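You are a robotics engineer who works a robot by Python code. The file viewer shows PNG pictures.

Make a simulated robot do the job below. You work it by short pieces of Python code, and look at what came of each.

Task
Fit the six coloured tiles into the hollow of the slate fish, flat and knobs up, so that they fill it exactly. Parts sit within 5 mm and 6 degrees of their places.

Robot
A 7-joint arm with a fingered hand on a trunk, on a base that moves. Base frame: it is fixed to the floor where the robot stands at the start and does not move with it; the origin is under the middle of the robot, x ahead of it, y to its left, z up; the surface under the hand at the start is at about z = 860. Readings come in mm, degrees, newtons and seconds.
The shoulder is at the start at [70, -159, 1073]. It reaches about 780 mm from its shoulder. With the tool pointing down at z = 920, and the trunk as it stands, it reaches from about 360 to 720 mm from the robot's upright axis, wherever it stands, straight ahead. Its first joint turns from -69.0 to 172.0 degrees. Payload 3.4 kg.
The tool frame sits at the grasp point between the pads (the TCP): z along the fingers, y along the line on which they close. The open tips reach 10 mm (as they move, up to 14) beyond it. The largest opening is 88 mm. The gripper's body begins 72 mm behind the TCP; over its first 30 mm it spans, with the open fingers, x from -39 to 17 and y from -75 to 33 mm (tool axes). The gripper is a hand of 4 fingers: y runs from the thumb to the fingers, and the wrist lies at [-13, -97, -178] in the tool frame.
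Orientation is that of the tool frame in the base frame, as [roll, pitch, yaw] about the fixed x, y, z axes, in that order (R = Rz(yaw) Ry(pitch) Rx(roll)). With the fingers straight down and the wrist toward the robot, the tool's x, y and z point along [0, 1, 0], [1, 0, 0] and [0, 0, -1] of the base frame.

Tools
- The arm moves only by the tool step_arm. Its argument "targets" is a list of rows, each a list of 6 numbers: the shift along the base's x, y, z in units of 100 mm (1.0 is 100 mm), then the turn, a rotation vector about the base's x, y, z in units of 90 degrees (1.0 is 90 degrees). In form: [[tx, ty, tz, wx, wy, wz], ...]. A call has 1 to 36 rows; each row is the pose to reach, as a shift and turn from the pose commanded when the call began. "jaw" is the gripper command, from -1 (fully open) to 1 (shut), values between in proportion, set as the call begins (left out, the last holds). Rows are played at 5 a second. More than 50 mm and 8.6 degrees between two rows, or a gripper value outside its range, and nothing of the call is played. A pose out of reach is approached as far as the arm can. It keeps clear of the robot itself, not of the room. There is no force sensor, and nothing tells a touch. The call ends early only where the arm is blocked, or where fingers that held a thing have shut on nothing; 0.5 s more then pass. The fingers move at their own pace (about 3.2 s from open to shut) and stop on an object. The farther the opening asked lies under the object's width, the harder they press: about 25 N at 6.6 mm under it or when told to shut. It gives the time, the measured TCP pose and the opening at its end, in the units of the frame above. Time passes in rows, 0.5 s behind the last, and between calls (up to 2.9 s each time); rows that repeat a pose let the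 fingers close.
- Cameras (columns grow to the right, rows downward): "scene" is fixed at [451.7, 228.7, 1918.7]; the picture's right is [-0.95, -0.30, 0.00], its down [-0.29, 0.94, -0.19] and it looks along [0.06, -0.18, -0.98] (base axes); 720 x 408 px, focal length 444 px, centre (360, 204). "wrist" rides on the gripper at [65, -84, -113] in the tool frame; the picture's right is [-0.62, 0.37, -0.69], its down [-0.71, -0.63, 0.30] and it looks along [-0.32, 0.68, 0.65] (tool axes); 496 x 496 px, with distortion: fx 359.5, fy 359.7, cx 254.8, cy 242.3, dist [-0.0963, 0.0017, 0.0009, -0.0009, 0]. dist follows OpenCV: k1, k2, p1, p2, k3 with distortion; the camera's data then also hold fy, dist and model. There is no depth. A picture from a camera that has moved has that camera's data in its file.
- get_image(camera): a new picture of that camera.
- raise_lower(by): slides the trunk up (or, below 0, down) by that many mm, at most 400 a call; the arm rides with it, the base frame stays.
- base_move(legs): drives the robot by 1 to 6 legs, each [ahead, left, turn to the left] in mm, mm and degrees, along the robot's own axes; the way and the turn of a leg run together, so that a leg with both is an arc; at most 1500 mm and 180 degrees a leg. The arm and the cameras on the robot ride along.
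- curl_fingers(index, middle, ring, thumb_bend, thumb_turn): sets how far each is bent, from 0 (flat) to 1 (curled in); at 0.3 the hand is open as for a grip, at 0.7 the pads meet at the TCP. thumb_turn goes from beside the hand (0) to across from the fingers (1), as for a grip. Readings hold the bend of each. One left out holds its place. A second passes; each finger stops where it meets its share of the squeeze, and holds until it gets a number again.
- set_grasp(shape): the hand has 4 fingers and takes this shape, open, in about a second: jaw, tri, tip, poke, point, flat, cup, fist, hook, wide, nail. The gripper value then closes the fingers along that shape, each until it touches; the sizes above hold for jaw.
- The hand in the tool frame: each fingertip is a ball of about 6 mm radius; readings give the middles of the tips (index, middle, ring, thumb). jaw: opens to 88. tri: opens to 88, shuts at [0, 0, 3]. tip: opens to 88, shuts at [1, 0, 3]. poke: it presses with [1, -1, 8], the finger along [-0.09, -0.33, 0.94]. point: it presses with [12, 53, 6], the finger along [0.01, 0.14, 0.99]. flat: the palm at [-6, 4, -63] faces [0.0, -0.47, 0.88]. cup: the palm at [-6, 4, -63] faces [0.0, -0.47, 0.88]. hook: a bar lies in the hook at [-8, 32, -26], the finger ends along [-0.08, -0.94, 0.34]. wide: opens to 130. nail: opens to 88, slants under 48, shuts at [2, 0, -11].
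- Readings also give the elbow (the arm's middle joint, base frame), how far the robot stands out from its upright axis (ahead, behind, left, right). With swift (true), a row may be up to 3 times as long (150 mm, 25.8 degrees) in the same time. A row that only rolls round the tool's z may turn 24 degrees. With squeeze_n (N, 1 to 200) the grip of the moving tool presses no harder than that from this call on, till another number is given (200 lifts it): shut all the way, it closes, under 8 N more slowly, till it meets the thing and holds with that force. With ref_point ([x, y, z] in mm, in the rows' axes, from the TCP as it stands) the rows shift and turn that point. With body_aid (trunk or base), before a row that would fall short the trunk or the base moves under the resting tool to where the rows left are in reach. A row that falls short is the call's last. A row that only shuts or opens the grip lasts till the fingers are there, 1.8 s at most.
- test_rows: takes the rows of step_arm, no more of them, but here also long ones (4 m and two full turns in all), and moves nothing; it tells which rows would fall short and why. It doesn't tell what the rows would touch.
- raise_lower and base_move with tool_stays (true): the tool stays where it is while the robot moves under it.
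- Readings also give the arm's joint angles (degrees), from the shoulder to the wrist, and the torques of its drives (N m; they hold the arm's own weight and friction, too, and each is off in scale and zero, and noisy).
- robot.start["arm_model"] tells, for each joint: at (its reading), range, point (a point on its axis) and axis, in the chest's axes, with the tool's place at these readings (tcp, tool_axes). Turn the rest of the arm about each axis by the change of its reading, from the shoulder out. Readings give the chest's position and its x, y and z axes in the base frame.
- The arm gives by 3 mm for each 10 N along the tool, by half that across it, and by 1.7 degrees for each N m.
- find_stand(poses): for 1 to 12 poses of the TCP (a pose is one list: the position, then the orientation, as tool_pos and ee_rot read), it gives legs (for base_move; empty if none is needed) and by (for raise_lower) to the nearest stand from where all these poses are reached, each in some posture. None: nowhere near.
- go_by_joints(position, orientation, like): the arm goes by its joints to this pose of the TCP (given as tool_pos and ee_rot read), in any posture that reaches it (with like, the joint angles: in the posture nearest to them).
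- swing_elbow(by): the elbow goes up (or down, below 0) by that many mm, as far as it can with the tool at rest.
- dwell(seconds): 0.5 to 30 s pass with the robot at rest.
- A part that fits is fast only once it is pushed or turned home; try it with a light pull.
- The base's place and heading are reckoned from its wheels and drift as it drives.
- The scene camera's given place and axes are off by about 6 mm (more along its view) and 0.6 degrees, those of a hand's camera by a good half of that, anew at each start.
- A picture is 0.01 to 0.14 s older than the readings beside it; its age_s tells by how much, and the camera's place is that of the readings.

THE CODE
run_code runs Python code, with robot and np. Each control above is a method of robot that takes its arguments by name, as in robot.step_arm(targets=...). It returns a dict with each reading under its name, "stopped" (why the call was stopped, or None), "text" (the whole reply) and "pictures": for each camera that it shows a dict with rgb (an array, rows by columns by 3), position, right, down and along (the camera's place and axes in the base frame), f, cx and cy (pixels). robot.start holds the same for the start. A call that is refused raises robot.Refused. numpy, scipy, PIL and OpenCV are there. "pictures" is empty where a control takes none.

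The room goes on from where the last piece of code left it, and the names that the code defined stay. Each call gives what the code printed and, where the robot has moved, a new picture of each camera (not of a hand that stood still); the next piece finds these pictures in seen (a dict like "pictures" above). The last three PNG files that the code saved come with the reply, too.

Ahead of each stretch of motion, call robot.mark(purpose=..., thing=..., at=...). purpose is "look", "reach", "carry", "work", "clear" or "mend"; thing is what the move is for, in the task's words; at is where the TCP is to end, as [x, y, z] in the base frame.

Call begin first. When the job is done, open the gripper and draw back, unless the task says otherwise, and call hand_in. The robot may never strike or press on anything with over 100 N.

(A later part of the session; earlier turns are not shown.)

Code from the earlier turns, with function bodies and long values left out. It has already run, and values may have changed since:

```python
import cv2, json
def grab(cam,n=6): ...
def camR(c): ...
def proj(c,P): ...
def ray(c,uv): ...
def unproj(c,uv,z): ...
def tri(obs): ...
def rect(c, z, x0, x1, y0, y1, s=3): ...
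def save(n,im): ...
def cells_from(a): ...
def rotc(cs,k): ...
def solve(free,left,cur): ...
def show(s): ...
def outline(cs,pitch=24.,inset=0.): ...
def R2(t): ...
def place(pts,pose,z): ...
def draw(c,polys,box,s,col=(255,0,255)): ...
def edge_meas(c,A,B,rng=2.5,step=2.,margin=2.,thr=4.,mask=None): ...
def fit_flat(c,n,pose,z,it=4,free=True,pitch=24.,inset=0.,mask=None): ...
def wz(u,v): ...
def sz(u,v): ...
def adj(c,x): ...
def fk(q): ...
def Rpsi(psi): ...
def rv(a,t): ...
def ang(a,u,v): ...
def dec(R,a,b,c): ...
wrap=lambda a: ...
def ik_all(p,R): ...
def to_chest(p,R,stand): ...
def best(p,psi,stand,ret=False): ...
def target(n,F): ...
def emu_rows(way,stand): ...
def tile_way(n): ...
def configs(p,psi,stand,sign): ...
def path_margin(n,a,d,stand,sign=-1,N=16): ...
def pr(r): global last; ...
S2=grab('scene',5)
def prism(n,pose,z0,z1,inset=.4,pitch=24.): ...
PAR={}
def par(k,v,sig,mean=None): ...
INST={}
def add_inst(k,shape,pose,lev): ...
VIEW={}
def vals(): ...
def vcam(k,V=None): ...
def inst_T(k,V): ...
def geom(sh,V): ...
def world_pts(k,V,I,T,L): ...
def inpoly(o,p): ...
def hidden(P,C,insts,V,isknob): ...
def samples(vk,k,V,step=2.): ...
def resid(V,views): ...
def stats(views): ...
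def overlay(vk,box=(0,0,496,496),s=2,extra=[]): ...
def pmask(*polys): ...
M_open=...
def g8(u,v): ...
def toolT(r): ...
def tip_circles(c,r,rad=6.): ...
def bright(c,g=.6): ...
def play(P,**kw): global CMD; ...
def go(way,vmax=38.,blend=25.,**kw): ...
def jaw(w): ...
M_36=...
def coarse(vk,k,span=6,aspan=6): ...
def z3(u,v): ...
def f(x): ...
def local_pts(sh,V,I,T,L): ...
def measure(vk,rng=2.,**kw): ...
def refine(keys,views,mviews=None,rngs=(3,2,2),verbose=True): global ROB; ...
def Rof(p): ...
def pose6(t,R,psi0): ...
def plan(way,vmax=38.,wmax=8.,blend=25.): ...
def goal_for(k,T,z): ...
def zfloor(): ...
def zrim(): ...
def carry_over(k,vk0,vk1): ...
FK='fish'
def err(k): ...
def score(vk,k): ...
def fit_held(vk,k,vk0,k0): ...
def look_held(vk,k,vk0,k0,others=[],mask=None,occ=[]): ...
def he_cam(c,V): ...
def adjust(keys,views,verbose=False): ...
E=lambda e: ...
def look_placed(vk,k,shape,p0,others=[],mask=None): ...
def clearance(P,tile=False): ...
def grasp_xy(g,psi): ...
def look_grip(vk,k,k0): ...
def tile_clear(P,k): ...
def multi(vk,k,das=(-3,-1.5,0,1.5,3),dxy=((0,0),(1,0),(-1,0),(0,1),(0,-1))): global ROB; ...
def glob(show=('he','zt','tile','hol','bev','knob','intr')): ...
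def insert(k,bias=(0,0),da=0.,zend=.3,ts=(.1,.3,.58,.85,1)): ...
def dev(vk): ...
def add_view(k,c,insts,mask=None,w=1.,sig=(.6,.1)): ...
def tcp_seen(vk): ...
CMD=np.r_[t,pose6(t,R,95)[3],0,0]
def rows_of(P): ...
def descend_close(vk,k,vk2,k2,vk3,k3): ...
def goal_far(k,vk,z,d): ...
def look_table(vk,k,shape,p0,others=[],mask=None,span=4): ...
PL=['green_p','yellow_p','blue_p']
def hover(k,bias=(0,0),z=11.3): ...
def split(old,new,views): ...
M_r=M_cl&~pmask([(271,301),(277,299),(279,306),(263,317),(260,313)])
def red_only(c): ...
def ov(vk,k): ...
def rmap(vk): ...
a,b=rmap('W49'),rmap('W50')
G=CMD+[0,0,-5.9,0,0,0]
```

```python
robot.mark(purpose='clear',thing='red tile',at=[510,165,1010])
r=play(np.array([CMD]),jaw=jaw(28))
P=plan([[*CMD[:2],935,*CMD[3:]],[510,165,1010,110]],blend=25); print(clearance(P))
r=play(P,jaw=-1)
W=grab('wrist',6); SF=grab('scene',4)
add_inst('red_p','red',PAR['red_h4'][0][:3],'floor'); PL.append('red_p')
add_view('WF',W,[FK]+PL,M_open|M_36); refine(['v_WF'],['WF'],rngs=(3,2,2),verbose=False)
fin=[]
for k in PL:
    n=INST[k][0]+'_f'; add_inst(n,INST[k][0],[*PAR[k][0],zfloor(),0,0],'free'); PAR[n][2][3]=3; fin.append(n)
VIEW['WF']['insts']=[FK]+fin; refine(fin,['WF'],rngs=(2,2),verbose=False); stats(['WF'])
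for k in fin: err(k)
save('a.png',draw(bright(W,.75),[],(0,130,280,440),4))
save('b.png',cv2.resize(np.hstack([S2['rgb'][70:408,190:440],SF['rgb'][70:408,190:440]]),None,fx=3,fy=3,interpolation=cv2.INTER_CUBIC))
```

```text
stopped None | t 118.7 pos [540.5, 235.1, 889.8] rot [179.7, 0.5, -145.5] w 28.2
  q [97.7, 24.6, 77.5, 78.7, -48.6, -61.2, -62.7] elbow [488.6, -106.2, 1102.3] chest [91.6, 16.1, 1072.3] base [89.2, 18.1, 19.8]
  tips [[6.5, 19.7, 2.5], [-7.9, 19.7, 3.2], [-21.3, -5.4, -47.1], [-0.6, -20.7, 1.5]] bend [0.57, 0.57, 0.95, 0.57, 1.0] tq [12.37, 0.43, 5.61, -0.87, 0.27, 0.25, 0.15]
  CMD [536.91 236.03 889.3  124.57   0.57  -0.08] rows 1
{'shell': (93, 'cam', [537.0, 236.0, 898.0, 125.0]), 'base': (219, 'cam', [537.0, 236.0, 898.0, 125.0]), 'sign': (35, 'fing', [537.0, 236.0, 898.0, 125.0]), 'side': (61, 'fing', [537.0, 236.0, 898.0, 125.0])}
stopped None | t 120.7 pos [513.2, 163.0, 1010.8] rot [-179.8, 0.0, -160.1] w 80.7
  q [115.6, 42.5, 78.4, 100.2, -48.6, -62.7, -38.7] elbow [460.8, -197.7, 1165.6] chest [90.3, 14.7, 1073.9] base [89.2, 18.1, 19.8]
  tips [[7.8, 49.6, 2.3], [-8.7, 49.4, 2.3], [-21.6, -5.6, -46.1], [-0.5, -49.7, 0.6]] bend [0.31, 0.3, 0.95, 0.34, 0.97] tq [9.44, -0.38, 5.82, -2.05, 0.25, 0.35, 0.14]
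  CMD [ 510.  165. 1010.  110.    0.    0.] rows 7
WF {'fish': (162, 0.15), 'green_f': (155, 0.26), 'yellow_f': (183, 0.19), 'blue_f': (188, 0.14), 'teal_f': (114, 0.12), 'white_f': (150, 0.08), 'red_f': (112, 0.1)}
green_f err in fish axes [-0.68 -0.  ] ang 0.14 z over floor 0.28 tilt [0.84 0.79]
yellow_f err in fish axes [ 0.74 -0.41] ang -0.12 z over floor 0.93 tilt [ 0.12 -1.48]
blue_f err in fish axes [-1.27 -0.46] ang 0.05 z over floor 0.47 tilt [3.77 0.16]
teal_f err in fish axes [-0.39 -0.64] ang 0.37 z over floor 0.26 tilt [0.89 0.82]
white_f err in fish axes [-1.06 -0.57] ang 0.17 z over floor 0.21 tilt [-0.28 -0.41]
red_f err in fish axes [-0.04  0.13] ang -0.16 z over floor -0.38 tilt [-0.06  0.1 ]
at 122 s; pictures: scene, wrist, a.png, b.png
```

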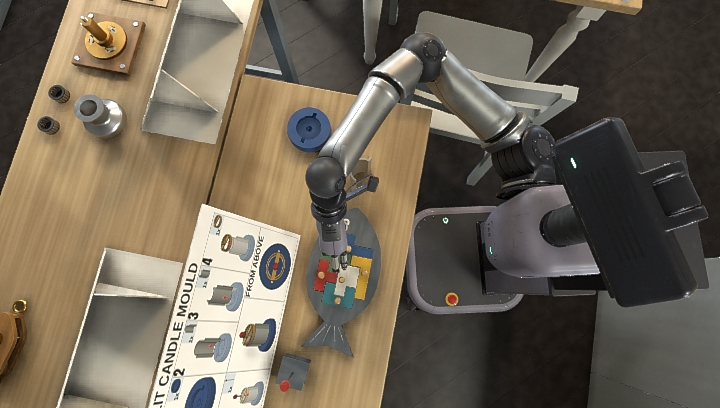

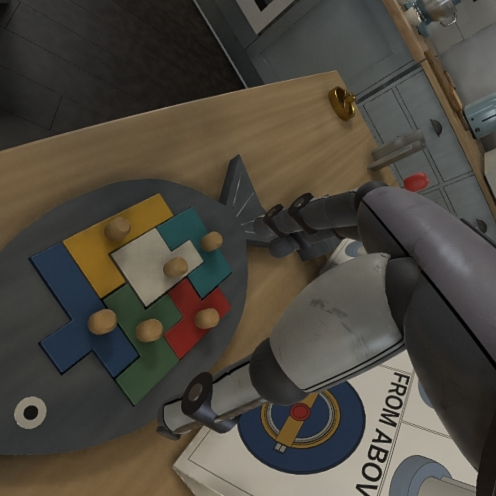

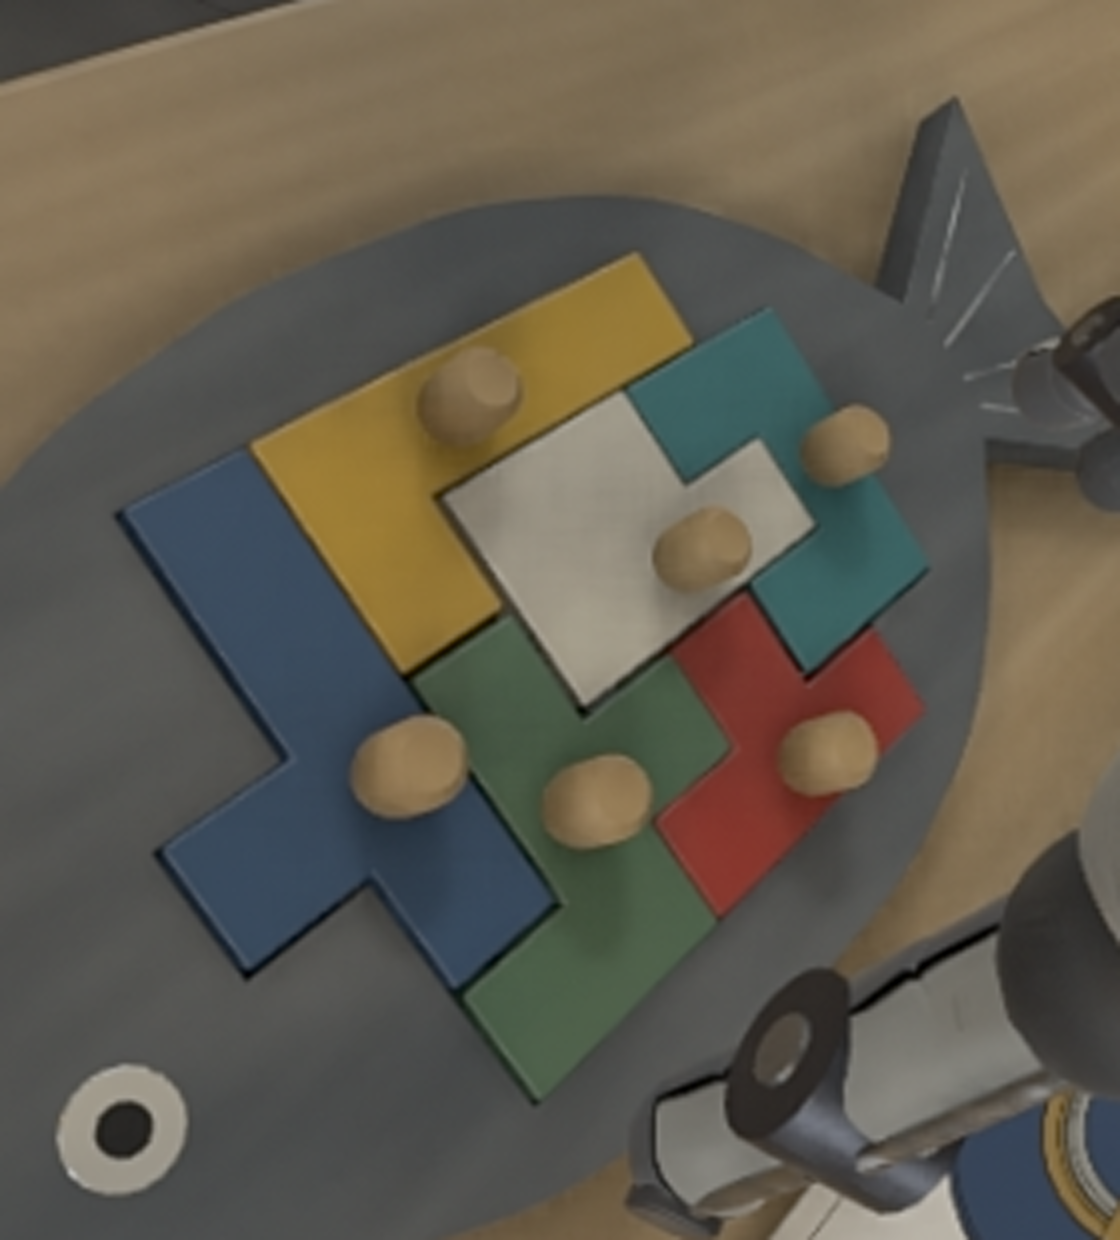

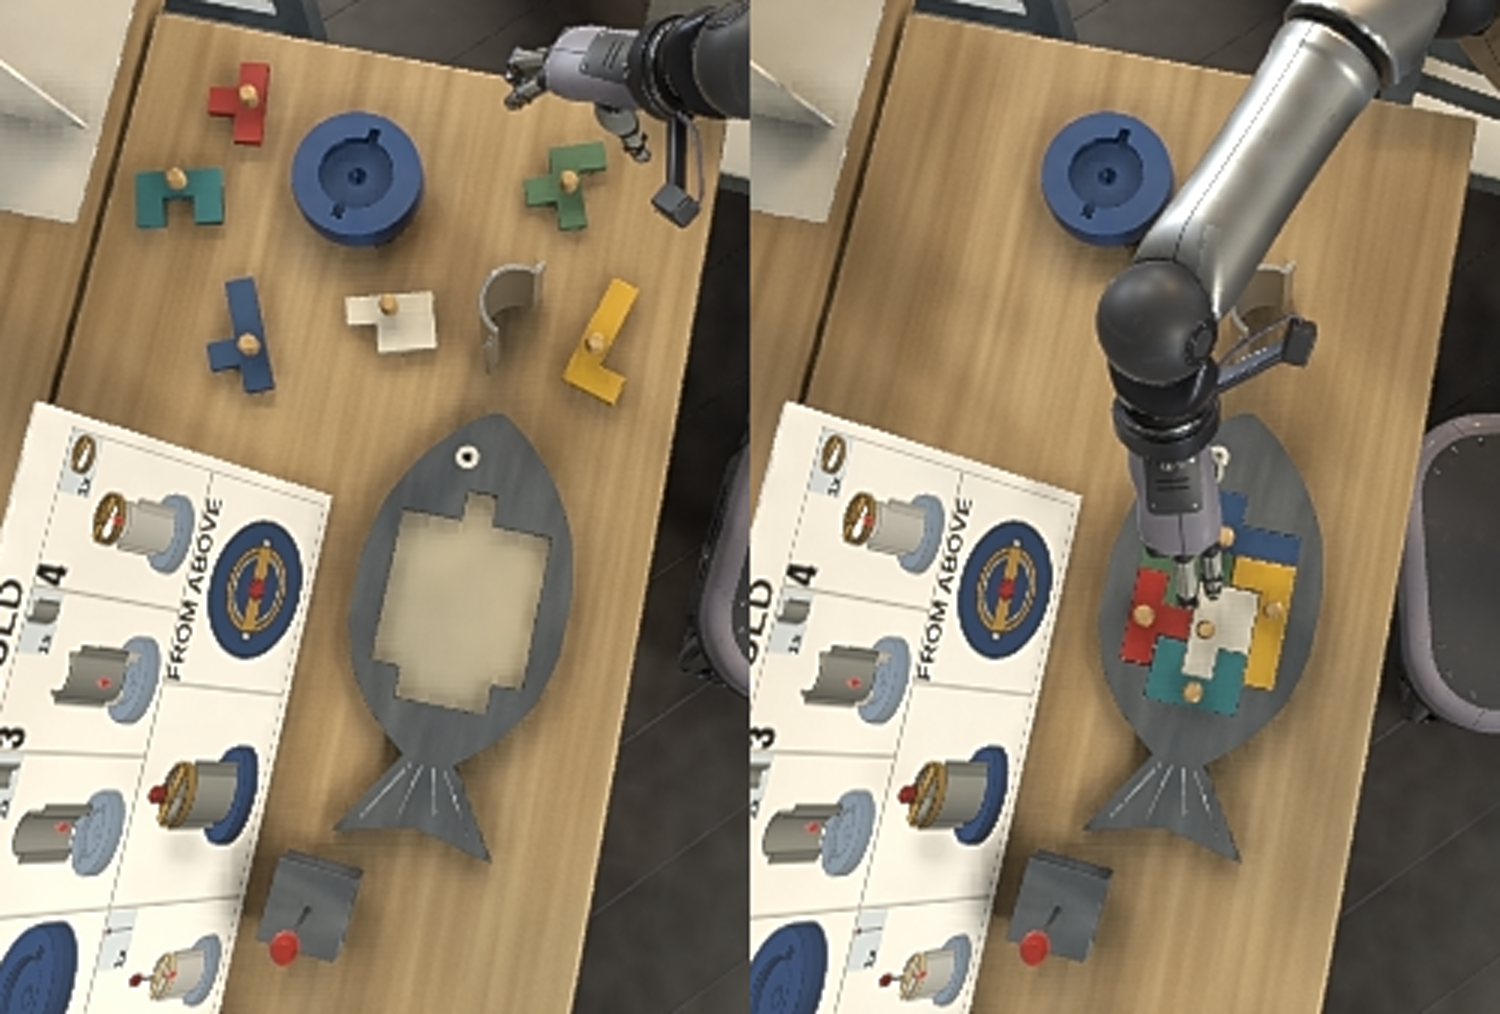

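```python
vs=['W29','W41','W42','W43','W44','W45','W49','W50','W51','W52','WF']
PAR['blue_f'][0]=np.array([*PAR['blue_p'][0],zfloor(),0,0])
for vk in vs: VIEW[vk]['insts']=['blue_f' if i=='blue_p' else i for i in VIEW[vk]['insts']]
refine(['blue_f'],vs,rngs=(2,2,2)); err('blue_f')
```

```text
blue_f [ 496.22  161.2  -174.89  868.      0.51    0.1 ] +- [0.02 0.03 0.03 0.07 0.15 0.08]
blue_f err in fish axes [-0.46 -0.38] ang -0.88 z over floor 0.02 tilt [0.51 0.1 ]
at 122 s; pictures: none, as the robot has not moved
```

Request:
hand_in()

```text
Handed in.
```

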